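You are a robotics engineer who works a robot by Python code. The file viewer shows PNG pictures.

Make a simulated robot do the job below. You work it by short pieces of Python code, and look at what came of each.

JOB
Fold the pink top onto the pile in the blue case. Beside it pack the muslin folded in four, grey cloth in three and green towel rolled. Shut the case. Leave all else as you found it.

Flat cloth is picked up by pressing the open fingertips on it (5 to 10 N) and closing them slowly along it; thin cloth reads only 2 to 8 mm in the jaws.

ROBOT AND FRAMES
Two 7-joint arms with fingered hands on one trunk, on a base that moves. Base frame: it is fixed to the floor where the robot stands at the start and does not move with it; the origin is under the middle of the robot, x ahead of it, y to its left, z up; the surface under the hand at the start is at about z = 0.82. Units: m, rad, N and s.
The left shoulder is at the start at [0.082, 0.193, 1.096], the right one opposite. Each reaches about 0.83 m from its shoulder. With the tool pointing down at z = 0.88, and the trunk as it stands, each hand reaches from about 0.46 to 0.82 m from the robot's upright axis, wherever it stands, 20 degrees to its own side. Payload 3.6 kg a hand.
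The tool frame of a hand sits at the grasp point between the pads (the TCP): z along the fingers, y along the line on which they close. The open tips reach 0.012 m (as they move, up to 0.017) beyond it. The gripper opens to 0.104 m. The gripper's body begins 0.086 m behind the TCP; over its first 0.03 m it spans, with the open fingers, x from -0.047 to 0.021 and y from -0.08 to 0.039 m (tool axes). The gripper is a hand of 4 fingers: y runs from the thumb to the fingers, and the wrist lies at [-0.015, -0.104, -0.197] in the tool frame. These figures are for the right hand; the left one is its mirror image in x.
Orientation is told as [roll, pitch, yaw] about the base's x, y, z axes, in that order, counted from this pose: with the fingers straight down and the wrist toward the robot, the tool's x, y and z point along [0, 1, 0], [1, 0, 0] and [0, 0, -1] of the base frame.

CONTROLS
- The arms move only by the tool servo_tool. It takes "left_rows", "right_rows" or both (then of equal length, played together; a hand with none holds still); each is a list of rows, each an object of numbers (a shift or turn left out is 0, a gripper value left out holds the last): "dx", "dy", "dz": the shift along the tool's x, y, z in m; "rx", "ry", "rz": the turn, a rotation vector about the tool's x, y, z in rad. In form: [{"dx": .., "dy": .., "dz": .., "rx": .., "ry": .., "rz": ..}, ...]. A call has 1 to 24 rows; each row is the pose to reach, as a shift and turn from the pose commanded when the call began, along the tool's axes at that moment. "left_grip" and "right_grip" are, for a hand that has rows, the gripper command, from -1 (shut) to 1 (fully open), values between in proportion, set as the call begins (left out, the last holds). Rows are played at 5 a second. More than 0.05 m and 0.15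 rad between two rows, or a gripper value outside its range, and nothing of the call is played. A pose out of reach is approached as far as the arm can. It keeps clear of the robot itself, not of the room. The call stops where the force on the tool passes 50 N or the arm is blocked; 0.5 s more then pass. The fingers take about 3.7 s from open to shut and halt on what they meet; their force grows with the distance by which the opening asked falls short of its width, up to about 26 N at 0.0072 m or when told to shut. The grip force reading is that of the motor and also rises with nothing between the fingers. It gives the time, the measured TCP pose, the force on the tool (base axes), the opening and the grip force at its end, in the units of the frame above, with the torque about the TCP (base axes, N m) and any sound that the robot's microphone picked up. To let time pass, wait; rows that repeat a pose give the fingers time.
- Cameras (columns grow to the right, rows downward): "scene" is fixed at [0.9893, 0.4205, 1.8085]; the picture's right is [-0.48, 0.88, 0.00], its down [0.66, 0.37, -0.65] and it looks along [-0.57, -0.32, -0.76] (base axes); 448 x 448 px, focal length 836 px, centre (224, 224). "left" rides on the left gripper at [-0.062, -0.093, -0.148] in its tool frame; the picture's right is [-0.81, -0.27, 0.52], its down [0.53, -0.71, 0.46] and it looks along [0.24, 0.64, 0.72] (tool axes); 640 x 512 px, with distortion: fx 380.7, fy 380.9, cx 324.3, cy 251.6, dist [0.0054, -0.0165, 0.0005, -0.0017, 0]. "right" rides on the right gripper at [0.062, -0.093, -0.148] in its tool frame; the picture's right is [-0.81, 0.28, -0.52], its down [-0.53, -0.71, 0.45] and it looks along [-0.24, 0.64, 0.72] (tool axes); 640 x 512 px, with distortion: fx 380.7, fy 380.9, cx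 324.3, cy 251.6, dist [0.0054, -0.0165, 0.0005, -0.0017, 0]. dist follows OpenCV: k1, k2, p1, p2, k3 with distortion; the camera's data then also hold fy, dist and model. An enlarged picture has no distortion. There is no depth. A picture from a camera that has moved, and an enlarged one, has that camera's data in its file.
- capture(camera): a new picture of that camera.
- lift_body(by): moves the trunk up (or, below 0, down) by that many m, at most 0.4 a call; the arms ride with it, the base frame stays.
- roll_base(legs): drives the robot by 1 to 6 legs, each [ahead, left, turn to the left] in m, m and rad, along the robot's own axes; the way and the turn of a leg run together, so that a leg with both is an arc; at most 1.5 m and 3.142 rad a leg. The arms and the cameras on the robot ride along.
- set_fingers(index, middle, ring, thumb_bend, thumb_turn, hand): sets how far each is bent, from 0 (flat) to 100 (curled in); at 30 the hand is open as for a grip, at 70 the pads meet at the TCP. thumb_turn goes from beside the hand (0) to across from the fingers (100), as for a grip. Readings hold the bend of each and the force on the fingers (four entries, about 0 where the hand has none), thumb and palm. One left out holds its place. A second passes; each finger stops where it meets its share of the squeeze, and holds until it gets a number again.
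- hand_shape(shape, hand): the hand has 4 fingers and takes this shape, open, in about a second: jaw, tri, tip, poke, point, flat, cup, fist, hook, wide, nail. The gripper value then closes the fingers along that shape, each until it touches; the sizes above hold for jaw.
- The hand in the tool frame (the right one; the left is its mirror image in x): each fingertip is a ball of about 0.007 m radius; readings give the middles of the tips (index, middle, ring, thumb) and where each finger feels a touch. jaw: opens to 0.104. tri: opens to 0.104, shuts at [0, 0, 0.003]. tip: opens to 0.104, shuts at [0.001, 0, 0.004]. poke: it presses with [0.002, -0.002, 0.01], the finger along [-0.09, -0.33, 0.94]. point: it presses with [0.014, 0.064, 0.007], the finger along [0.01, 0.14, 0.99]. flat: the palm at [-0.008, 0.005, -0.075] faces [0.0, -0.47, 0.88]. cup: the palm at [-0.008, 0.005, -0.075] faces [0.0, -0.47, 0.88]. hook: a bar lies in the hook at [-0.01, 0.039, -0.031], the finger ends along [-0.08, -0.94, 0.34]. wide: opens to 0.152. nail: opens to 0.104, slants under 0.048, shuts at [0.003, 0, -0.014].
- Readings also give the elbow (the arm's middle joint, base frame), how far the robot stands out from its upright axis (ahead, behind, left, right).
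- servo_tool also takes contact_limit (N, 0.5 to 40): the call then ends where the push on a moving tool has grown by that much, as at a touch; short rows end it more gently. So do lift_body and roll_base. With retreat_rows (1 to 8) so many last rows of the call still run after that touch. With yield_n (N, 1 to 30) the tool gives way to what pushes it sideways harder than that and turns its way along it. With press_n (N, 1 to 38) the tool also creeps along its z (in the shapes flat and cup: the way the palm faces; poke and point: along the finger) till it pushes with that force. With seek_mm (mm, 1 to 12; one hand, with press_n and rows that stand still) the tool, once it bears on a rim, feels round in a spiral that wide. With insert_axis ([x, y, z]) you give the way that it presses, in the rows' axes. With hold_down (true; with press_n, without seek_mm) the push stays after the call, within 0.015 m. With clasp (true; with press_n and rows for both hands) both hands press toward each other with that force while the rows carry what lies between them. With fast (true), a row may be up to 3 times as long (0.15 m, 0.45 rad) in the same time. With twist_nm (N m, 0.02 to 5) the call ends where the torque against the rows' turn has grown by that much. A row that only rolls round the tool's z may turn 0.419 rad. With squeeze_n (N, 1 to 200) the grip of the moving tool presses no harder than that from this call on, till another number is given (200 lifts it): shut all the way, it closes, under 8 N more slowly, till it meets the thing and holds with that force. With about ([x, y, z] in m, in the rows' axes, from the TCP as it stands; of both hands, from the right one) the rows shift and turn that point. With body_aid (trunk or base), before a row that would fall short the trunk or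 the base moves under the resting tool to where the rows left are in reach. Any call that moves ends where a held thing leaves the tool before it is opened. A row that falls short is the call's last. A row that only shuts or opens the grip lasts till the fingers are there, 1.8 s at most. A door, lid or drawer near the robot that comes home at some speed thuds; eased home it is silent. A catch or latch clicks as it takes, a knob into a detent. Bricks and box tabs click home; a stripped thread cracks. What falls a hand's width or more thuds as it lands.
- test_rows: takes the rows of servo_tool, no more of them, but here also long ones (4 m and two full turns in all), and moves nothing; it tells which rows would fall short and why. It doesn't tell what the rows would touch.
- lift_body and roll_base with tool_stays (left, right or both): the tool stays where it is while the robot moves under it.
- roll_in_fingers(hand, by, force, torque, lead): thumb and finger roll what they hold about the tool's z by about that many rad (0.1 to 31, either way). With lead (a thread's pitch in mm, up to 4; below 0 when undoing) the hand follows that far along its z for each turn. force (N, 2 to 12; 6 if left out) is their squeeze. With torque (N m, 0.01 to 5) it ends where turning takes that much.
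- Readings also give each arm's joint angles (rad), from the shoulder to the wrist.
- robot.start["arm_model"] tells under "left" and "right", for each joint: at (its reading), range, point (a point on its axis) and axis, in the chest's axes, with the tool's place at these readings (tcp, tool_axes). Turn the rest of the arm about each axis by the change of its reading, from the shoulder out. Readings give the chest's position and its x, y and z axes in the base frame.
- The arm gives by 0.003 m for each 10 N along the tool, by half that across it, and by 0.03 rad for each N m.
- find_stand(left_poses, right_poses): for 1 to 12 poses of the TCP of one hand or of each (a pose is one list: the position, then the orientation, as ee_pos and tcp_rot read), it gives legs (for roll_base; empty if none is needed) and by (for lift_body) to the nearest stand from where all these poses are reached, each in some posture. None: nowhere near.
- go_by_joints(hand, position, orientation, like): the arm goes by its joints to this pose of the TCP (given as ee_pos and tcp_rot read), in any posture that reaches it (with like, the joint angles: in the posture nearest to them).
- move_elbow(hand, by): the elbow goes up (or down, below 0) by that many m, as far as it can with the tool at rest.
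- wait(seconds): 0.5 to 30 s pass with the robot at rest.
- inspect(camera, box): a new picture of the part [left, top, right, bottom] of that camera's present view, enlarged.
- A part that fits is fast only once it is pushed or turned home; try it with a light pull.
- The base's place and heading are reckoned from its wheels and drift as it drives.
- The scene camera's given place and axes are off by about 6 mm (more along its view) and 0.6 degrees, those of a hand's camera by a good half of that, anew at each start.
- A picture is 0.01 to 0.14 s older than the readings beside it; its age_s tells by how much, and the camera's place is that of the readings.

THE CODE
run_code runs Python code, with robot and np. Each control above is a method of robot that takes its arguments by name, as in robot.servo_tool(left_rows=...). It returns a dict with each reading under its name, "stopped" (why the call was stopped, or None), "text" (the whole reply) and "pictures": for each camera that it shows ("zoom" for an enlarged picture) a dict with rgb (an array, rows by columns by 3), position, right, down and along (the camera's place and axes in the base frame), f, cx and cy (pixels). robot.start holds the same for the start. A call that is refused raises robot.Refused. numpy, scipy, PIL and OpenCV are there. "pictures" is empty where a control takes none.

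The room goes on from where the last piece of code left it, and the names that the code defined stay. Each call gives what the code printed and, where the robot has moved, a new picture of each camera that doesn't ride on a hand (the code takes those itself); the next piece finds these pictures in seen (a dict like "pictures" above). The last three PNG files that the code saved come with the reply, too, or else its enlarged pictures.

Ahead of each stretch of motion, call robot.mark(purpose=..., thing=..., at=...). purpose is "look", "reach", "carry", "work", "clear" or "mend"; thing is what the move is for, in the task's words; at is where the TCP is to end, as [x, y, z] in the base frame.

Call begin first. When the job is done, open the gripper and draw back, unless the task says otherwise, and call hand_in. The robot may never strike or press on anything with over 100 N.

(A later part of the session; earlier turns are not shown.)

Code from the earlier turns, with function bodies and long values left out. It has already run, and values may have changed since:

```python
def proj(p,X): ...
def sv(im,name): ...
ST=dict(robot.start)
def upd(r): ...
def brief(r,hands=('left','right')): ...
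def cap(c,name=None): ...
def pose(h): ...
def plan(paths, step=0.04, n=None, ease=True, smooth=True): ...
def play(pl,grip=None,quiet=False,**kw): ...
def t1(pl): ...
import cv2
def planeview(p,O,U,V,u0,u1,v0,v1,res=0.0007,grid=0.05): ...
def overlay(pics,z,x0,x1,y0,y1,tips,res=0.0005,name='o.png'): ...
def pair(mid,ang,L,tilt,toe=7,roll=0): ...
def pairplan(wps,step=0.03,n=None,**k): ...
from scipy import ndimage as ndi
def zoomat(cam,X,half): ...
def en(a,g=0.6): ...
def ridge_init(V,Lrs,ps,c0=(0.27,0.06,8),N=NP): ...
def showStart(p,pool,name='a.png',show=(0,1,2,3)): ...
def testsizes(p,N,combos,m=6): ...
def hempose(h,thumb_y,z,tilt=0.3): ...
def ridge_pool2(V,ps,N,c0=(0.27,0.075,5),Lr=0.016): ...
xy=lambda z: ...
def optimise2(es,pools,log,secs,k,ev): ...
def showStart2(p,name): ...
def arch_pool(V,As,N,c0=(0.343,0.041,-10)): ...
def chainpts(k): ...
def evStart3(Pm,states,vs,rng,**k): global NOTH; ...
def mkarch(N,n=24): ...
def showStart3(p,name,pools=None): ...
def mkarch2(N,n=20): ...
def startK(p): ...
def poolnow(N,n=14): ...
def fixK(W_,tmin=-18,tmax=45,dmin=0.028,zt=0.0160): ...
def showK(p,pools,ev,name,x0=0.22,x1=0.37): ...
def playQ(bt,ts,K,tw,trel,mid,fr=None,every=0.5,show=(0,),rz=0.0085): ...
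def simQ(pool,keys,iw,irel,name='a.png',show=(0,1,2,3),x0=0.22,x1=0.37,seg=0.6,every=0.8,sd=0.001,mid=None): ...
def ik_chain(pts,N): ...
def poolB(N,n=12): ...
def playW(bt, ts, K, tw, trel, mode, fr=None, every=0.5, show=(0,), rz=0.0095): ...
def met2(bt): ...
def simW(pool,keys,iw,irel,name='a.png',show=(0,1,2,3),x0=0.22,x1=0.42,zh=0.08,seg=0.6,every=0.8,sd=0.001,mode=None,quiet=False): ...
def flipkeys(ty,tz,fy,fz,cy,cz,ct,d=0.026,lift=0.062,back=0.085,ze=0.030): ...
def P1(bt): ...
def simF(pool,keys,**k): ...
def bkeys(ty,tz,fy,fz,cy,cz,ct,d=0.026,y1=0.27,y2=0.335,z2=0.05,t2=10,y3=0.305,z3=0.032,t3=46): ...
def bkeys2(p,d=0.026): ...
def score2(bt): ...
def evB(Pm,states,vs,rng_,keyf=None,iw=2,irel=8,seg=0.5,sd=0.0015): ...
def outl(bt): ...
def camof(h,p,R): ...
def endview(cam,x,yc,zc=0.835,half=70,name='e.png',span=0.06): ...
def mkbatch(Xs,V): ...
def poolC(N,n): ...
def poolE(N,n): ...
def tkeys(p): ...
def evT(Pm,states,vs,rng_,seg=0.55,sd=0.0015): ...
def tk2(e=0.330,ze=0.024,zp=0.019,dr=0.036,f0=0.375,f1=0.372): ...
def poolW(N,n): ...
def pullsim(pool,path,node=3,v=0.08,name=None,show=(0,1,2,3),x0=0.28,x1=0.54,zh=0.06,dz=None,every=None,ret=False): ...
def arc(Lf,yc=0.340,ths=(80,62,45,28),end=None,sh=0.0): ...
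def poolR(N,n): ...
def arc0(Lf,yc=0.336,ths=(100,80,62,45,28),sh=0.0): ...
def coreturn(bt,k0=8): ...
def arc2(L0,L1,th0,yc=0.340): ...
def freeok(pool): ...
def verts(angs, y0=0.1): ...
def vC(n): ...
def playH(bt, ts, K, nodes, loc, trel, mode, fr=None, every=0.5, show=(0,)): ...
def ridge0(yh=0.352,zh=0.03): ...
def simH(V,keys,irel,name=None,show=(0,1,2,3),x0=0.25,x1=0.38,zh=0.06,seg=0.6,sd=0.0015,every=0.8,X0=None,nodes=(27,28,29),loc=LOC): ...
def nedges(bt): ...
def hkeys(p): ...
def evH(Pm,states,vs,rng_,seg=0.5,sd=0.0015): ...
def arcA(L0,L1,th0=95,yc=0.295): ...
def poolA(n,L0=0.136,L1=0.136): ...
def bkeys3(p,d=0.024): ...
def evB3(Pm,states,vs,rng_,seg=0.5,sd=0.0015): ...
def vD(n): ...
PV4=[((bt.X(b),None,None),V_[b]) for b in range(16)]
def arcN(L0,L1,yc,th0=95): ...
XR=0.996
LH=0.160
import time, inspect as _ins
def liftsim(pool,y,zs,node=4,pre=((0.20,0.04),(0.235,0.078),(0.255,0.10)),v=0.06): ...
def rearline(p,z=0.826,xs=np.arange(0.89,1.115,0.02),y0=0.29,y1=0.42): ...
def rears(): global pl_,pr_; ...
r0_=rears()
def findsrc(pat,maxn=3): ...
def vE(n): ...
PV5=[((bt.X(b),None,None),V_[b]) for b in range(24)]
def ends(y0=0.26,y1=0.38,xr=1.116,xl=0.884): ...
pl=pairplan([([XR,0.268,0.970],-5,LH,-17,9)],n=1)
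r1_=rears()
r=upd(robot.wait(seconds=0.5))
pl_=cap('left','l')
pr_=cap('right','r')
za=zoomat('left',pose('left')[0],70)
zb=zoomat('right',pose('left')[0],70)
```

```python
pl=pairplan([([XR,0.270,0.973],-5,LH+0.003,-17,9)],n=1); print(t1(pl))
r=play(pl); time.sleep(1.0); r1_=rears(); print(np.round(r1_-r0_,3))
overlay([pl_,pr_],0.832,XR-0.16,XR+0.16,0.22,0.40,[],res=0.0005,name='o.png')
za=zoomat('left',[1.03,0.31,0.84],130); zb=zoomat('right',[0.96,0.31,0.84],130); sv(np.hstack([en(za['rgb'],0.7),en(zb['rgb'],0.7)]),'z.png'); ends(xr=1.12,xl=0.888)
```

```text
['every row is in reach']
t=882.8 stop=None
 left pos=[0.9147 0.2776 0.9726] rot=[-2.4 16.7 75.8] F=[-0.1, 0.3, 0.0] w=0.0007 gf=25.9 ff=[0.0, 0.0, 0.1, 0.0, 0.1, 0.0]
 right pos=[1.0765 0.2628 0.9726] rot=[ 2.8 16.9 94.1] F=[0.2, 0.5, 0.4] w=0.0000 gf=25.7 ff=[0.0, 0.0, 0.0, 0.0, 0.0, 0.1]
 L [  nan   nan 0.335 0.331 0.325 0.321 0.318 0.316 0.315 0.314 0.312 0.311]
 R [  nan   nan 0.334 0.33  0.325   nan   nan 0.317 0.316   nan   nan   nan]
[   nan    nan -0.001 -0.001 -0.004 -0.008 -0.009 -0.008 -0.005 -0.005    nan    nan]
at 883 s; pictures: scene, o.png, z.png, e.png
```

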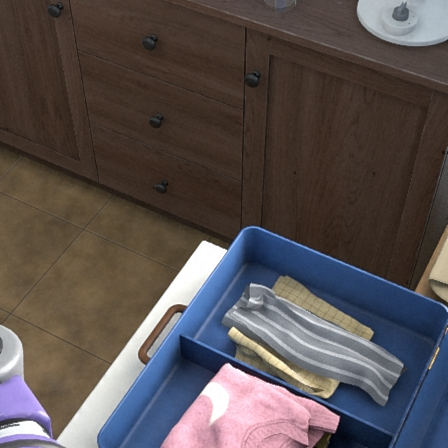

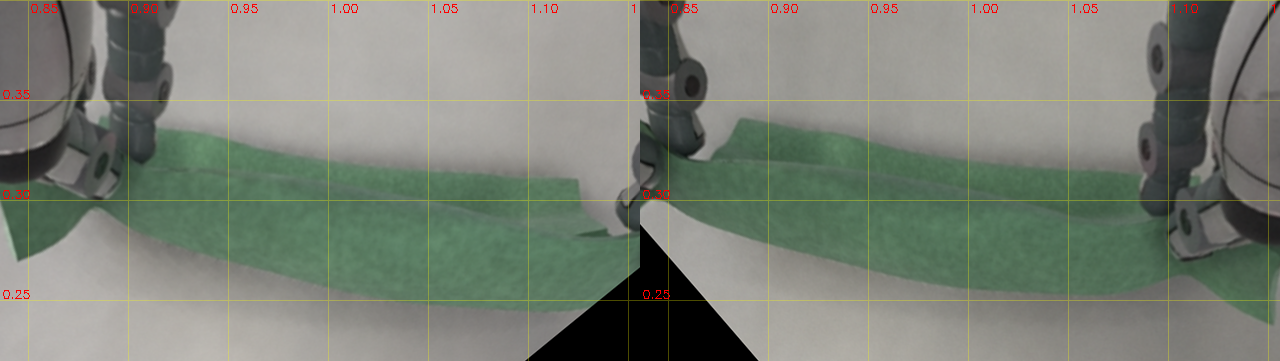

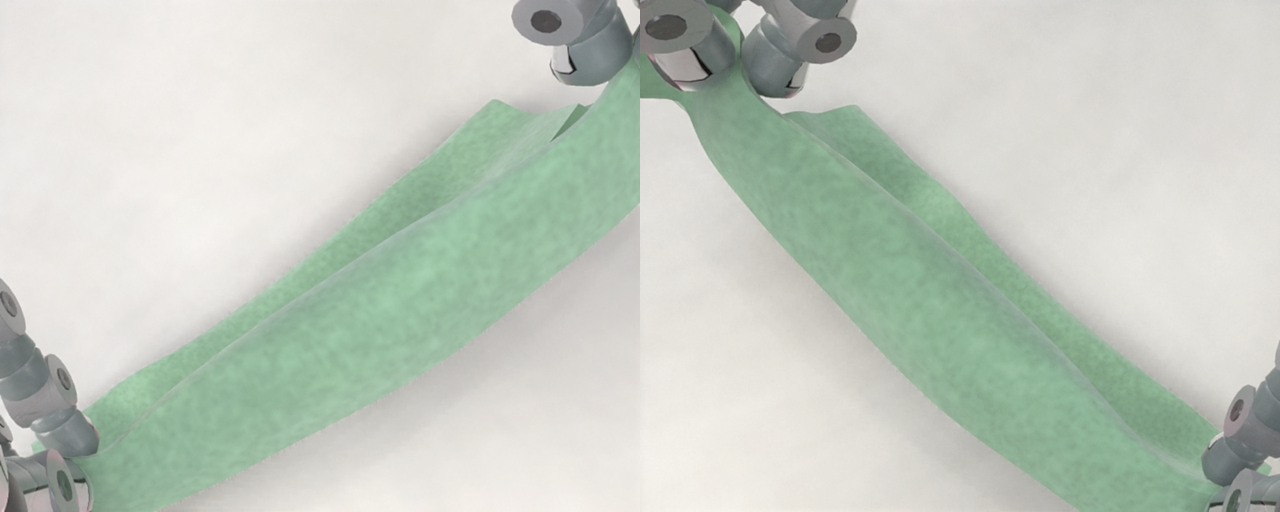

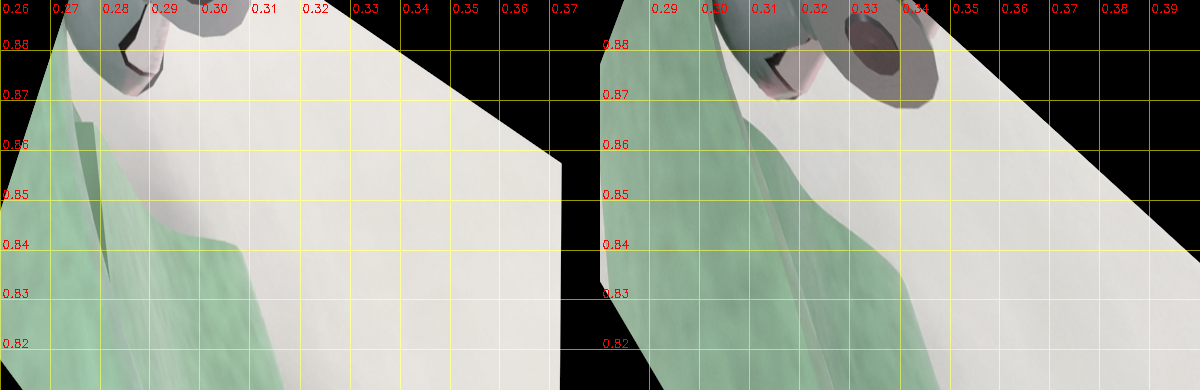

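```python
pl=pairplan([([XR,0.270,0.9765],-5,LH+0.003,-17,9)],n=1); print(t1(pl))
r=play(pl); time.sleep(1.0); r1_=rears(); print(np.round(r1_-r0_,3))
overlay([pl_,pr_],0.832,XR-0.16,XR+0.16,0.22,0.40,[],res=0.0005,name='o.png')
za=zoomat('left',[1.03,0.31,0.84],130); zb=zoomat('right',[0.96,0.31,0.84],130); sv(np.hstack([en(za['rgb'],0.7),en(zb['rgb'],0.7)]),'z.png'); ends(xr=1.12,xl=0.888)
```

```text
['every row is in reach']
t=883.5 stop=None
 left pos=[0.915  0.2765 0.9764] rot=[-2.8 17.1 75.2] F=[-0.2, 0.2, 0.0] w=0.0007 gf=26.3 ff=[0.0, 0.0, 0.0, 0.1, 0.1, 0.0]
 right pos=[1.0771 0.2631 0.9772] rot=[ 2.8 16.9 94.7] F=[0.3, 0.8, 0.2] w=0.0000 gf=26.0 ff=[0.0, 0.0, 0.0, 0.0, 0.0, 0.1]
 L [  nan   nan 0.333 0.331 0.326 0.322 0.32  0.32  0.319 0.317 0.315 0.315]
 R [  nan   nan   nan 0.331 0.326   nan   nan   nan   nan   nan   nan   nan]
[   nan    nan -0.002 -0.    -0.003 -0.007 -0.007 -0.004 -0.002 -0.002    nan    nan]
at 884 s; pictures: scene, o.png, z.png, e.png
```

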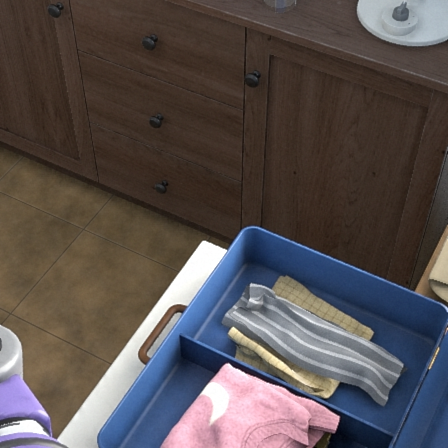

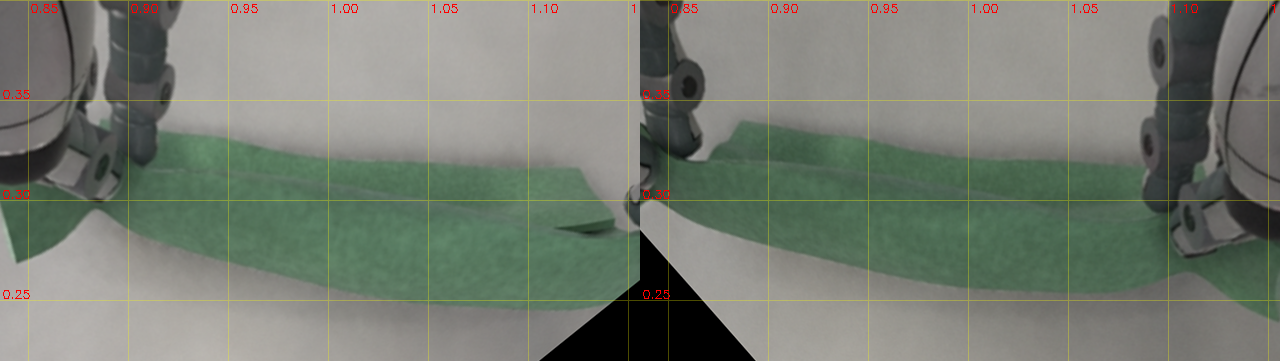

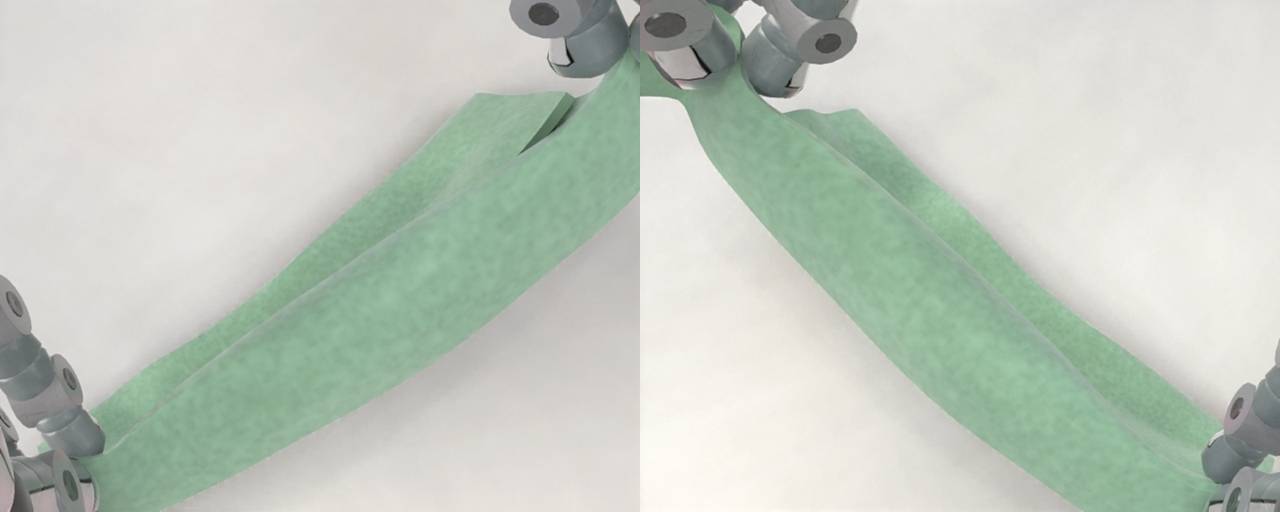

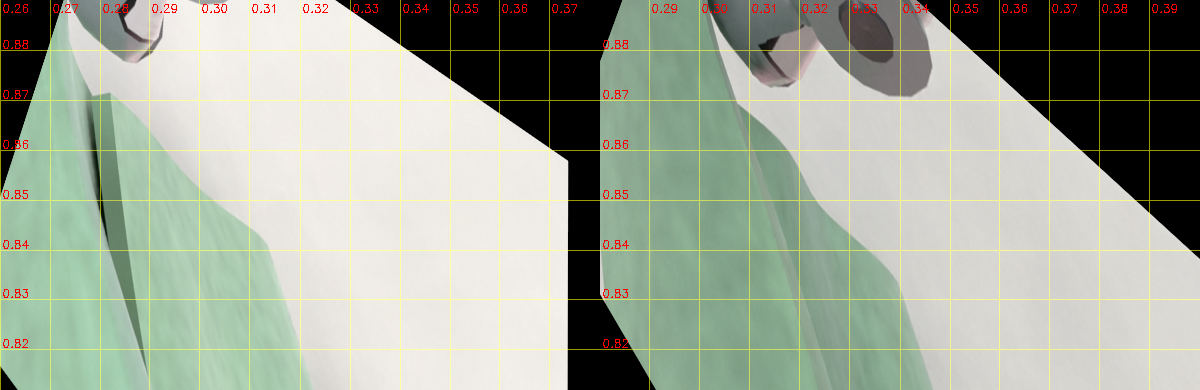

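```python
pl=pairplan([([XR,0.270,0.979],-5,LH+0.003,-17,9)],n=1); print(t1(pl))
r=play(pl); time.sleep(1.0); r1_=rears(); print(np.round(r1_-r0_,3))
overlay([pl_,pr_],0.832,XR-0.16,XR+0.16,0.22,0.40,[],res=0.0005,name='o.png')
za=zoomat('left',[1.03,0.31,0.84],130); zb=zoomat('right',[0.96,0.31,0.84],130); sv(np.hstack([en(za['rgb'],0.7),en(zb['rgb'],0.7)]),'z.png'); ends(xr=1.12,xl=0.888)
```

```text
['every row is in reach']
t=884.0 stop=None
 left pos=[0.9146 0.2776 0.9792] rot=[-2.8 16.3 75.7] F=[-0.2, 0.1, 0.1] w=0.0007 gf=25.8 ff=[0.0, 0.0, 0.0, 0.1, 0.0, 0.0]
 right pos=[1.0776 0.2622 0.9791] rot=[ 2.8 16.8 94.2] F=[0.4, 0.5, 0.3] w=0.0000 gf=26.2 ff=[0.0, 0.0, 0.0, 0.0, 0.0, 0.1]
 L [  nan   nan 0.332 0.331 0.331 0.329 0.326 0.323 0.324 0.325 0.324 0.324]
 R [  nan   nan 0.332   nan 0.331 0.329   nan   nan   nan   nan   nan   nan]
[   nan    nan -0.003  0.     0.001  0.    -0.001 -0.001  0.003  0.007    nan    nan]
at 885 s; pictures: scene, o.png, z.png, e.png
```

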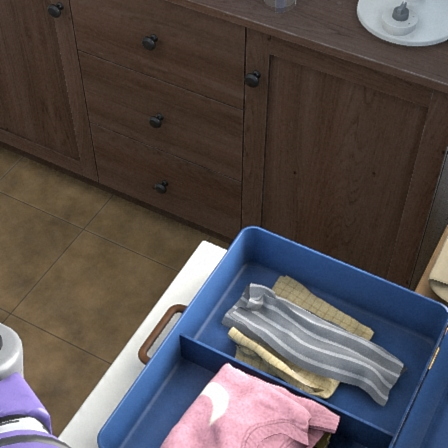

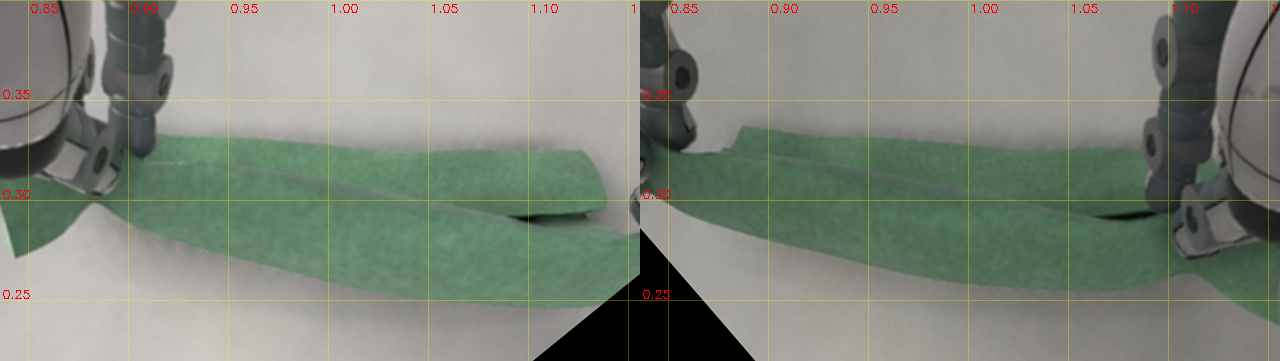

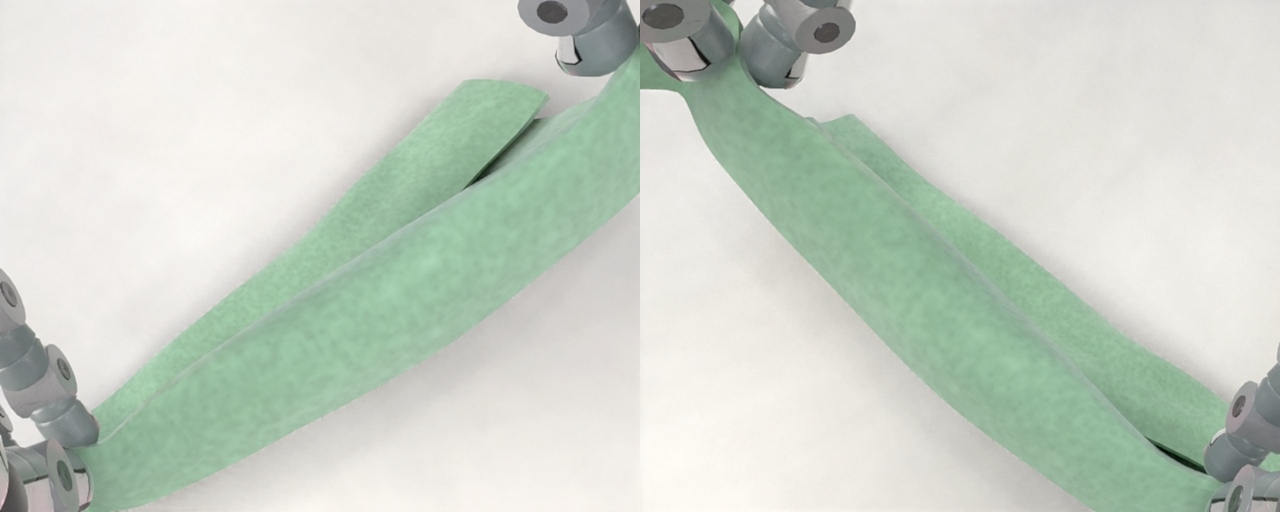

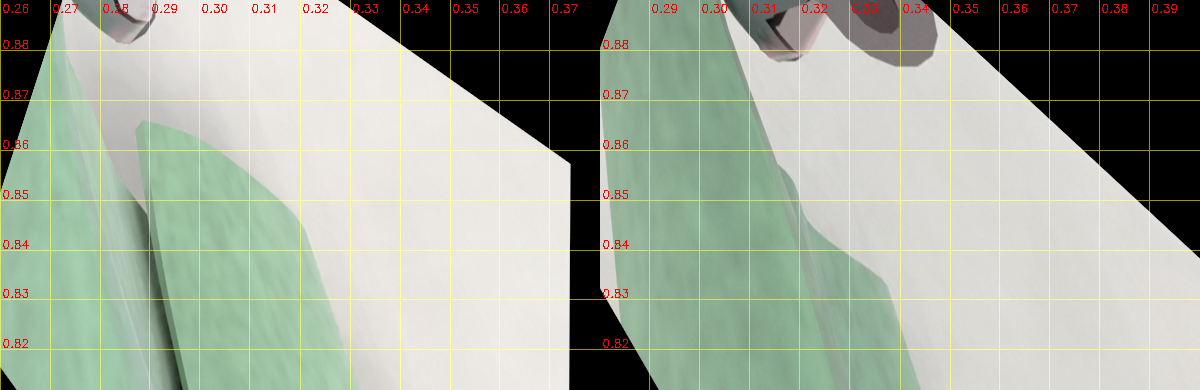

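```python
time.sleep(1.5); r1_=rears(); print(np.round(r1_-r0_,3))
overlay([pl_,pr_],0.832,XR-0.16,XR+0.16,0.22,0.40,[],res=0.0005,name='o.png')
za=zoomat('left',[1.03,0.31,0.84],130); zb=zoomat('right',[0.96,0.31,0.84],130); sv(np.hstack([en(za['rgb'],0.7),en(zb['rgb'],0.7)]),'z.png'); ends(xr=1.122,xl=0.888)
```

```text
L [  nan   nan 0.332 0.331 0.331 0.329 0.327 0.323 0.324 0.325 0.324 0.324]
 R [  nan 0.334 0.332 0.331 0.331 0.329   nan 0.324 0.326   nan   nan   nan]
[   nan -0.006 -0.003  0.     0.001  0.    -0.     0.     0.004  0.007    nan    nan]
at 885 s; pictures: o.png, z.png, e.png
```

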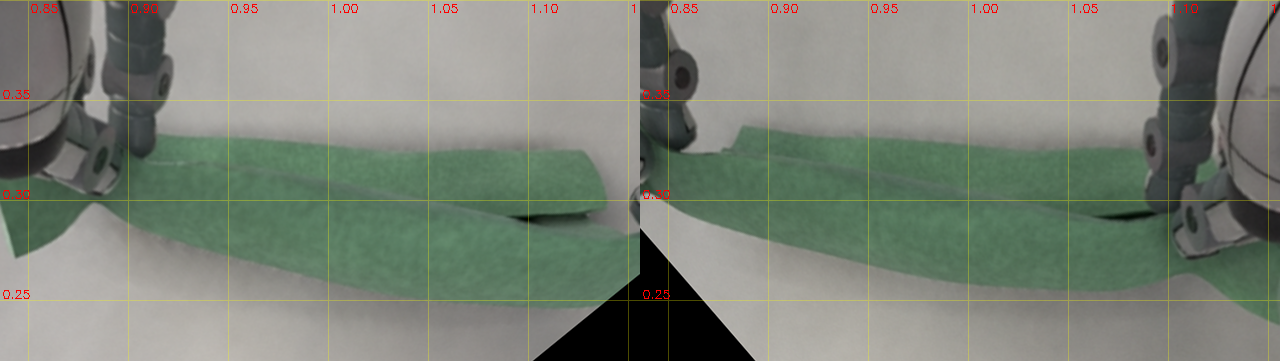

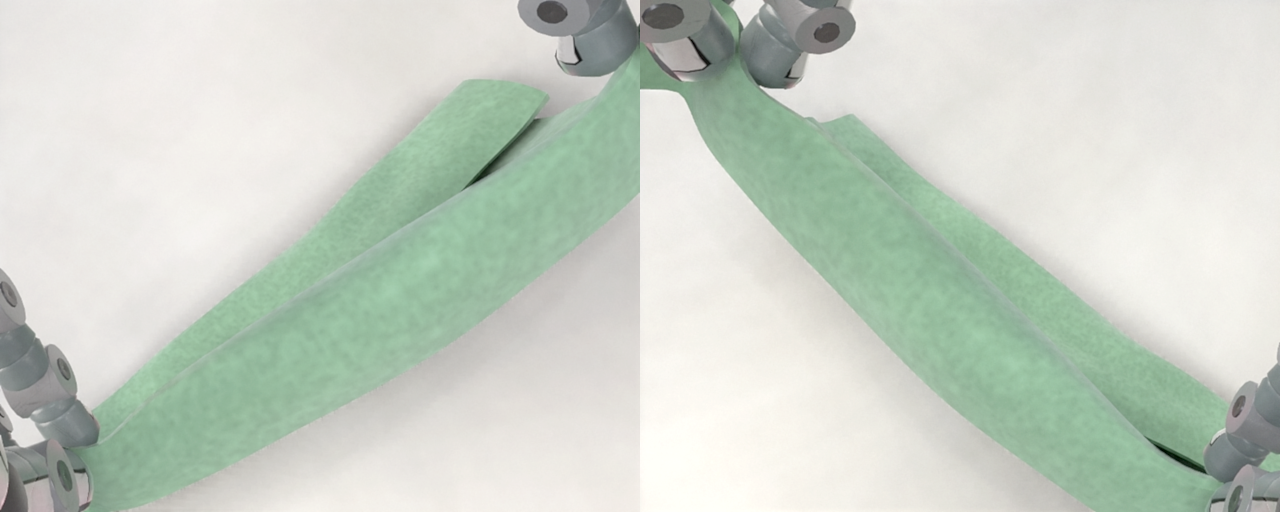

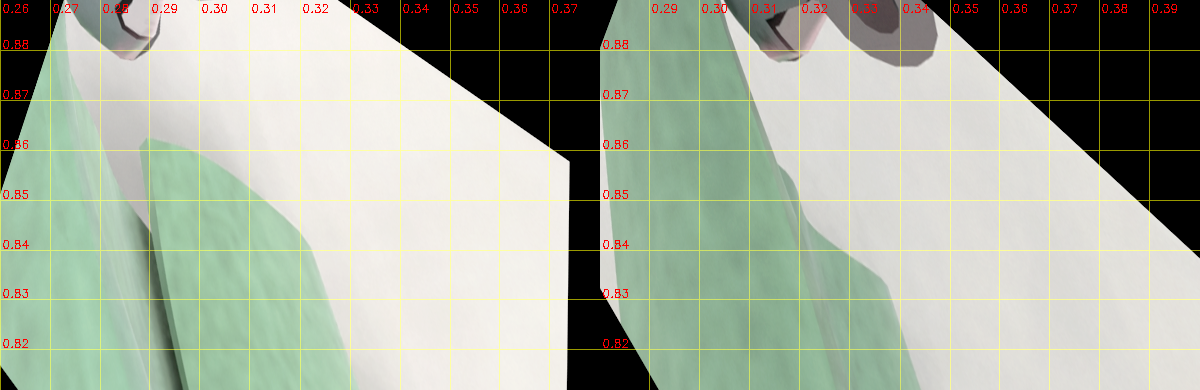

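```python
def densemap(xs,yc,zc=0.84,half=75,zs=np.arange(0.815,0.885,0.001),ys=None,name='p.png',win=(9,2.0)):
    # height of best match for each (x,y): plane sweep with horizontal planes, vertical offset searched once per x
    out=[]; ims=[]
    for xc in xs:
        za=zoomat('left',[xc,yc,zc],half); zb=zoomat('right',[xc,yc,zc],half); res=0.00025
        ca=np.array(za['position']); u=np.arange(-0.014,0.014,res); v=np.arange(-0.035,0.03,res)
        O=np.stack(np.meshgrid(xc+u,yc+v),-1); O=np.dstack([O,np.full(O.shape[:2],zc)])
        def samp(p,X):
            uv=np.nan_to_num(proj(p,X),nan=-10).astype(np.float32); g=np.asarray(p['rgb'])[...,1].astype(np.float32)
            im=cv2.remap(g,uv[...,0],uv[...,1],cv2.INTER_LINEAR,borderMode=cv2.BORDER_REPLICATE); s=ndi.gaussian_filter(im,1.3); return s-ndi.gaussian_filter1d(s,7,axis=1),im
        A,ia=samp(za,O); f=lambda a:ndi.gaussian_filter1d(a.sum(1),4); best=None
        for dy in np.arange(-0.004,0.0041,0.0004):
            S_=[]
            for z in zs:
                X_=ca+(O-ca)*((z-ca[2])/(zc-ca[2])); Bm,_=samp(zb,X_+[0,dy,0]); S_.append(f(A*Bm)/np.sqrt(f(A*A)*f(Bm*Bm)+1e-3))
            S_=np.array(S_); sc=np.sort(S_.max(0))[-60:].mean()
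            if best is None or sc>best[0]: best=(sc,dy,S_)
        sc,dy,S_=best; k=S_.argmax(0); q=S_.max(0); zz=zs[k]; yy=ca[1]+(yc+v-ca[1])*((zz-ca[2])/(zc-ca[2])); out.append((xc,dy,np.c_[yy,zz,q]))
    im=np.full((300,260*len(xs),3),255,np.uint8)
    for j,(xc,dy,Pz) in enumerate(out):
        g=lambda y,z:(int(260*j+(y-yc+0.035)/0.00025),int((0.89-z)/0.00025))
        for z in np.arange(0.82,0.89,0.01): cv2.line(im,g(yc-0.035,z),g(yc+0.028,z),(220,220,220),1); cv2.putText(im,'%.2f'%z,g(yc-0.035,z),0,0.35,(0,0,0),1)
        for y in np.arange(np.ceil((yc-0.03)/0.01)*0.01,yc+0.028,0.01): cv2.line(im,g(y,0.815),g(y,0.89),(220,220,220),1); cv2.putText(im,'%.2f'%y,(g(y,0)[0],24),0,0.35,(0,0,0),1)
        cv2.putText(im,'x=%.2f dy=%.4f'%(xc,dy),(260*j+5,10),0,0.4,(200,0,0),1)
        for y,z,q in Pz[::2]:
            if q>0.5: cv2.circle(im,g(y,z),2,(0,150,0) if q>0.65 else (200,160,0),-1)
    sv(im,name); return out
t0=time.time(); o=densemap([0.94,0.97,1.0,1.03,1.06],0.315); print(time.time()-t0)
```

```text
25.7811861038208
at 885 s; pictures: p.png
```

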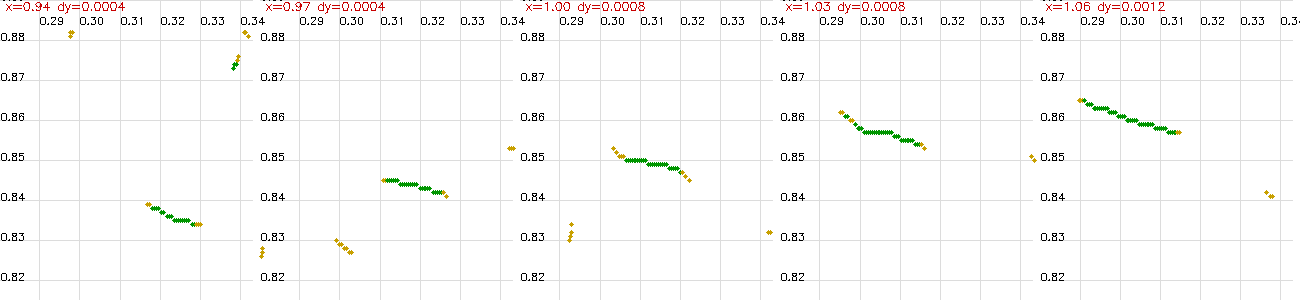

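```python
pl=pairplan([([XR,0.268,0.966],-4.5,LH+0.003,-19,9),([XR,0.262,0.948],-4,LH+0.003,-22,9)],step=0.008); print(t1(pl),len(pl['left']))
if t1(pl)==['every row is in reach']:
    r=play(pl); time.sleep(1.0); r1_=rears(); print(np.round(r1_-r0_,3))
    overlay([pl_,pr_],0.832,XR-0.16,XR+0.16,0.22,0.40,[],res=0.0005,name='o.png')
    za=zoomat('left',[1.03,0.31,0.84],130); zb=zoomat('right',[0.96,0.31,0.84],130); sv(np.hstack([en(za['rgb'],0.7),en(zb['rgb'],0.7)]),'z.png'); ends(xr=1.122,xl=0.888)
```

```text
['every row is in reach'] 6
t=886.5 stop=None
 left pos=[0.9155 0.2674 0.9484] rot=[-3.8 21.9 76.3] F=[-0.4, 0.8, 0.2] w=0.0007 gf=26.0 ff=[0.0, 0.0, 0.1, 0.0, 0.1, 0.1]
 right pos=[1.0773 0.2574 0.9474] rot=[ 3.5 21.3 95.6] F=[0.4, 0.6, 0.4] w=0.0000 gf=25.9 ff=[0.0, 0.1, 0.0, 0.0, 0.0, 0.0]
 L [  nan   nan 0.332 0.331 0.327 0.325 0.324 0.323 0.319 0.32  0.322 0.322]
 R [0.335 0.333 0.331 0.33  0.326 0.324 0.324 0.322 0.32  0.322   nan   nan]
[-0.006 -0.007 -0.004 -0.001 -0.003 -0.005 -0.003 -0.002 -0.001  0.002    nan    nan]
at 887 s; pictures: scene, o.png, z.png, e.png
```

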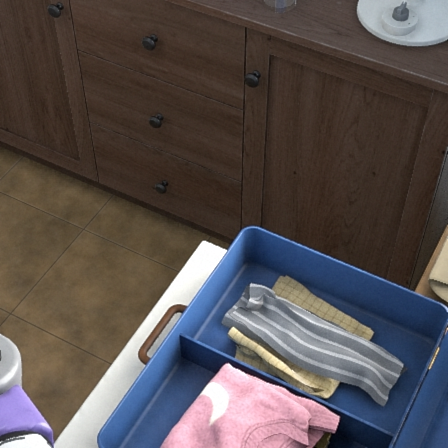

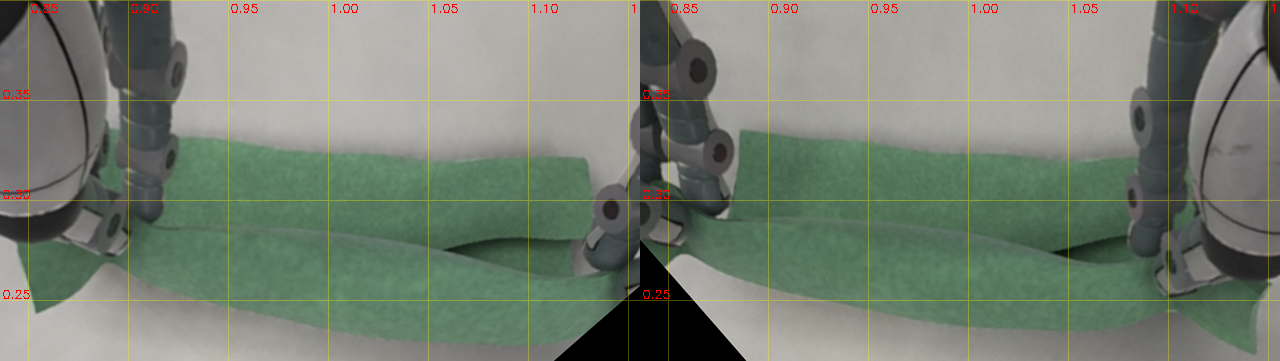

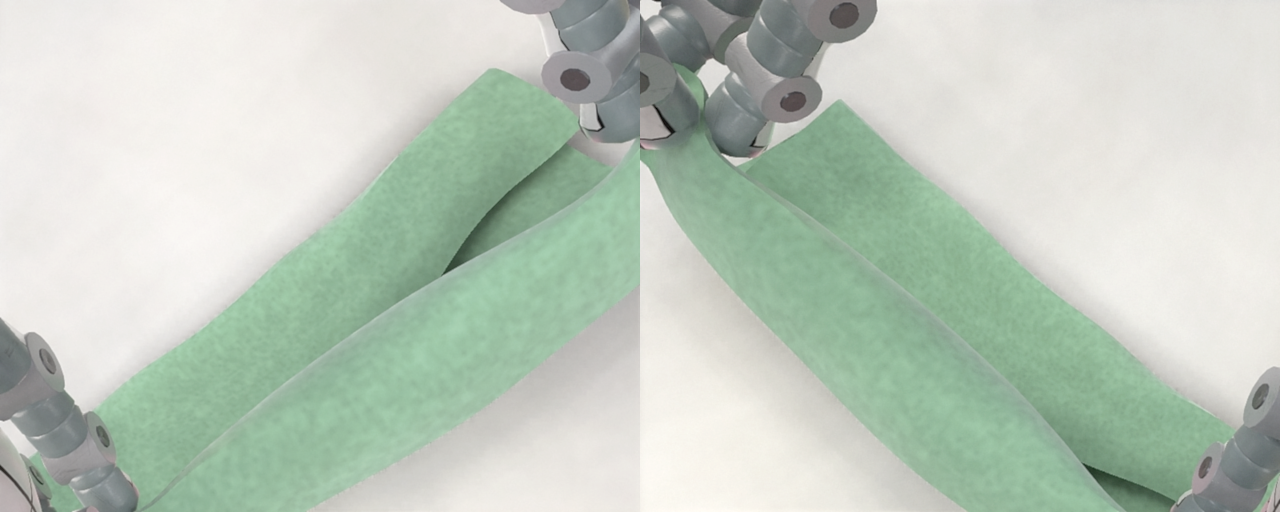

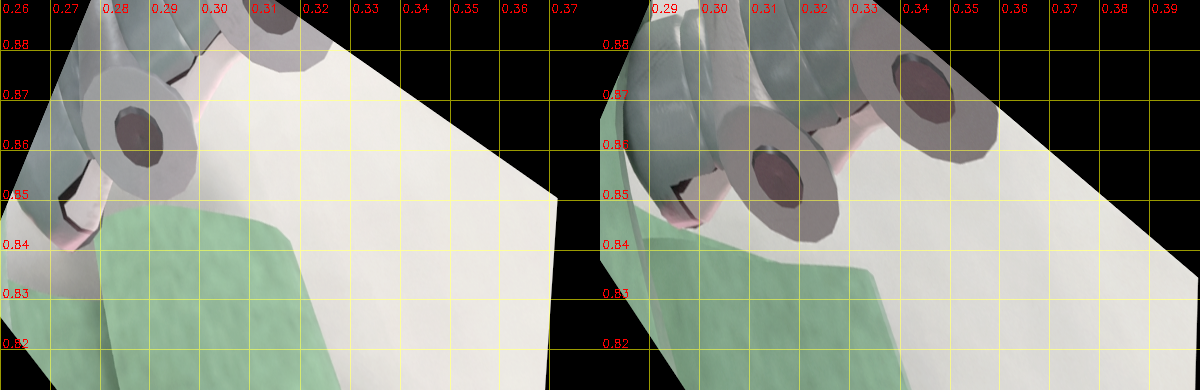

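```python
def arcM(L0,L1,yc,y0):
    th0=np.degrees(np.arccos((y0-yc)/L0)); ths=np.linspace(th0,13,7); Ls=np.interp(ths,[13,45,th0],[L1,L1+(L0-L1)*0.3,L0])
    return [(0.20,0.04),(0.235,0.075)]+[(yc+L*np.cos(np.radians(t)),0.003+L*np.sin(np.radians(t))) for t,L in zip(ths,Ls)]
pool=PV4[:8]+PV5[:16]
for L0,L1,yc in [(0.09,0.09,0.275),(0.097,0.097,0.28),(0.104,0.10,0.28),(0.104,0.115,0.28),(0.111,0.11,0.285),(0.097,0.125,0.28)]:
    bt=pullsim(pool,arcM(L0,L1,yc,0.265),v=0.10,node=4); ct=coreturn(bt); print(L0,L1,'rev',(ct<0.8).mean().round(2),P1(bt).astype(int),'front %.3f'%np.median(bt.Z.real.min(1)))
bt=pullsim(pool,arcM(0.104,0.115,0.28,0.265),name='a.png',x0=0.24,x1=0.46,v=0.10,node=4,show=(0,1,9,10,12))
```

```text
0.09 0.09 rev 0.38 [145 159 146 146 146 146 146 146 103 103 104 103 147 103 104 145 104 104 145 155 146 103 153 157] front 0.285
0.097 0.097 rev 0.88 [145 101 100 101 101 145 140 101 101 101 101 101 100 101 101 101 102 101 100 100 101 101 101 100] front 0.285
0.104 0.1 rev 0.92 [145 100 100 101 100 101 140 101 100 100 100 100 100 100 100 100 101 100 100 100 100 100 101 100] front 0.285
0.104 0.115 rev 0.92 [123 100  94 101 101 101 126 100  99  99  99 100 101  99  99 101 100  99 101 100 101  99 101 100] front 0.298
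0.111 0.11 rev 0.92 [123 100  93 101 101 101 123 100 100  99  73 100 101  99 100 101 101  72 100 100  95  99 101 100] front 0.300
0.097 0.125 rev 0.92 [121 100  71 101 101  71 122 100  99  99  99 100  85  99  99 101 100  99 100 100  71  99 100 100] front 0.308
at 887 s; pictures: a.png
```

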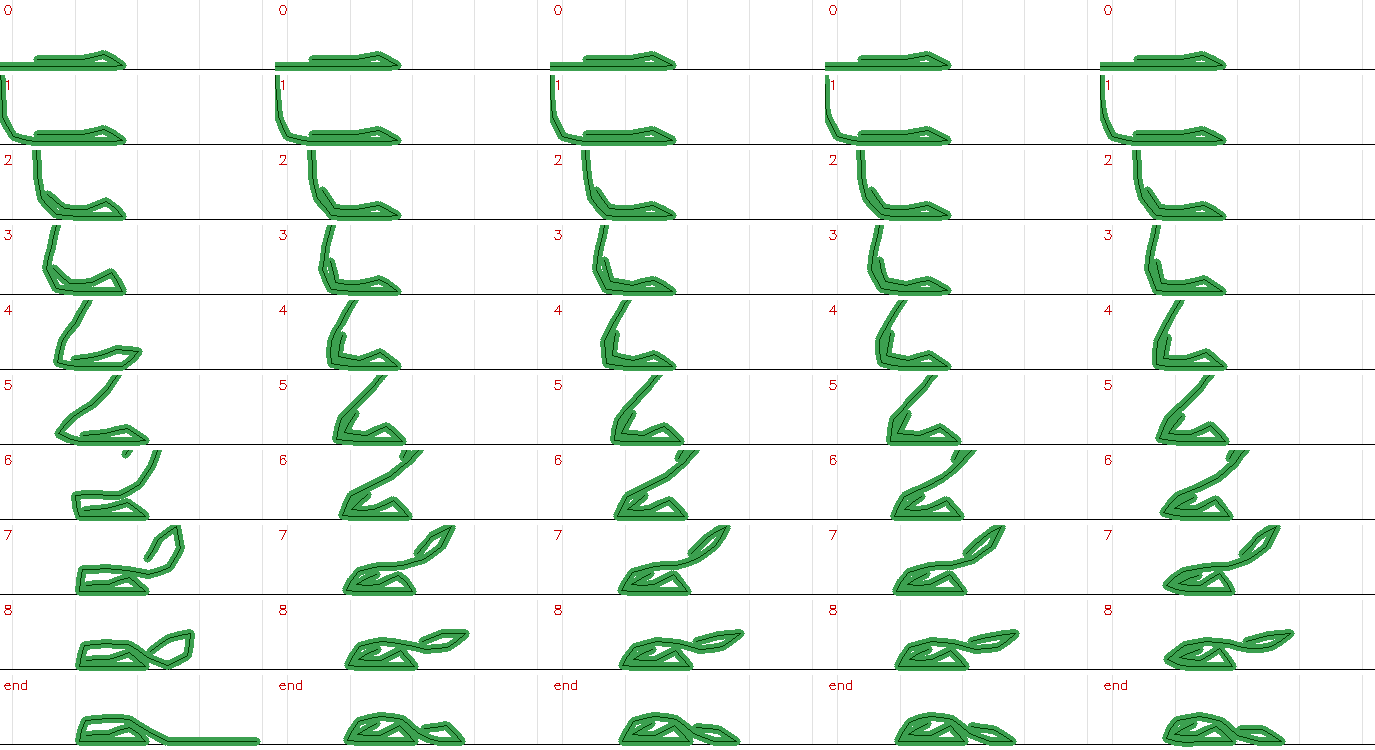

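```python
def pz(y,zl,zr,ang=-4,tl=-19,L=None):
    a,b=pair([XR,y,0],ang,L or LH+0.003,tl,9); return (a[0]+[0,0,zl],a[1]),(b[0]+[0,0,zr],b[1])
def gz(wps,**k):
    A=[pz(*w) for w in wps]; pl=plan({'left':[a[0] for a in A],'right':[a[1] for a in A]},**k); tt=t1(pl)
    if tt!=['every row is in reach']: print(tt); return None
    return play(pl)
def see1(y0=0.22,y1=0.40):
    time.sleep(1.0); r1_=rears(); print(np.round(r1_-r0_,3))
    overlay([pl_,pr_],0.832,XR-0.16,XR+0.16,y0,y1,[],res=0.0005,name='o.png')
    za=zoomat('left',[1.03,0.31,0.84],130); zb=zoomat('right',[0.96,0.31,0.84],130); sv(np.hstack([en(za['rgb'],0.7),en(zb['rgb'],0.7)]),'z.png'); ends(xr=1.122,xl=0.888)
r=gz([(0.266,0.970,0.965,-4,-21),(0.268,0.984,0.975,-4,-21)],step=0.008); see1()
```

```text
t=888.3 stop=None
 left pos=[0.915  0.2735 0.9844] rot=[-3.4 20.7 76.4] F=[-0.4, 0.3, -0.1] w=0.0007 gf=25.8 ff=[0.0, 0.1, 0.0, 0.0, 0.0, 0.0]
 right pos=[1.0776 0.2619 0.9756] rot=[ 3.5 21.3 95.6] F=[0.7, 0.4, -0.3] w=0.0000 gf=25.6 ff=[0.1, 0.0, 0.1, 0.1, 0.0, 0.0]
 L [  nan   nan 0.324 0.324 0.324 0.323 0.32  0.32  0.321 0.322 0.322 0.321]
 R [  nan   nan 0.324 0.324 0.324 0.323   nan 0.321 0.323   nan   nan   nan]
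[   nan    nan -0.011 -0.007 -0.005 -0.006 -0.007 -0.003  0.002  0.004    nan    nan]
at 889 s; pictures: scene, o.png, z.png, e.png
```

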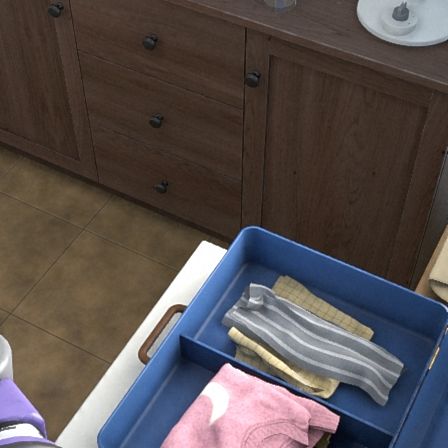

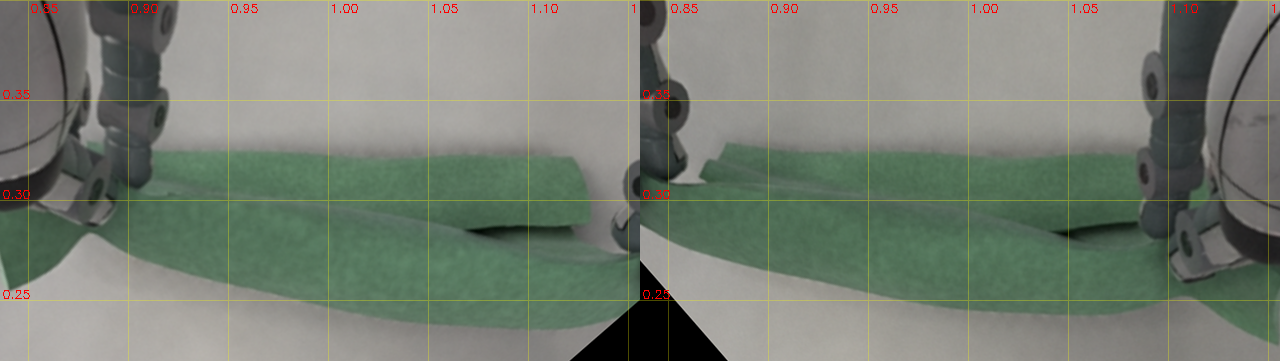

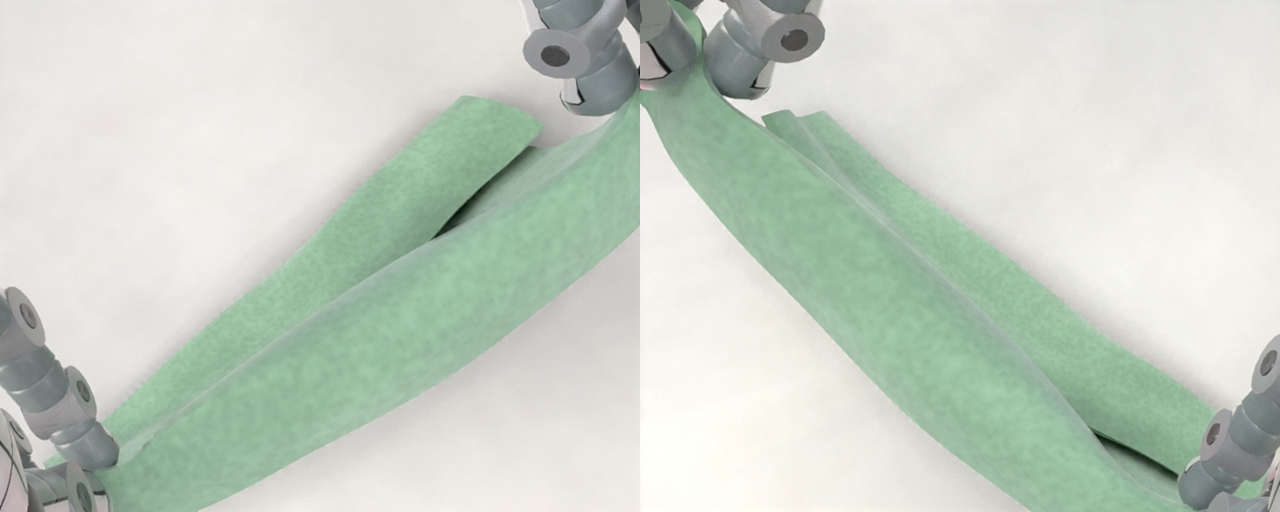

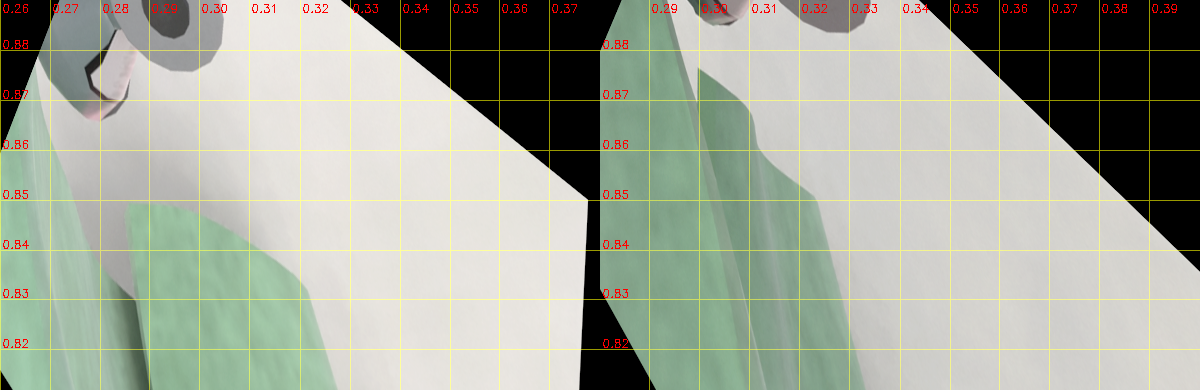

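```python
r=gz([(0.268,0.9875,0.9775,-4,-21)],n=1); see1(); ends(xr=1.116,xl=0.881)
```

```text
t=889.2 stop=None
 left pos=[0.9147 0.2737 0.9879] rot=[-3.5 20.7 76.4] F=[-0.3, 0.2, 0.3] w=0.0007 gf=26.5 ff=[0.1, 0.1, 0.0, 0.0, 0.0, 0.0]
 right pos=[1.0776 0.2623 0.9767] rot=[ 3.2 20.6 95.5] F=[0.6, 0.5, 0.1] w=0.0000 gf=26.0 ff=[0.1, 0.1, 0.0, 0.1, 0.0, 0.1]
 L [  nan 0.304 0.323 0.321 0.322 0.321 0.32  0.321 0.323 0.322 0.319 0.319]
 R [  nan 0.324   nan   nan 0.322 0.32  0.321 0.323 0.324   nan   nan   nan]
[   nan -0.025 -0.012 -0.01  -0.008 -0.009 -0.007 -0.002  0.003  0.004    nan    nan]
at 890 s; pictures: scene, o.png, z.png, e.png
```

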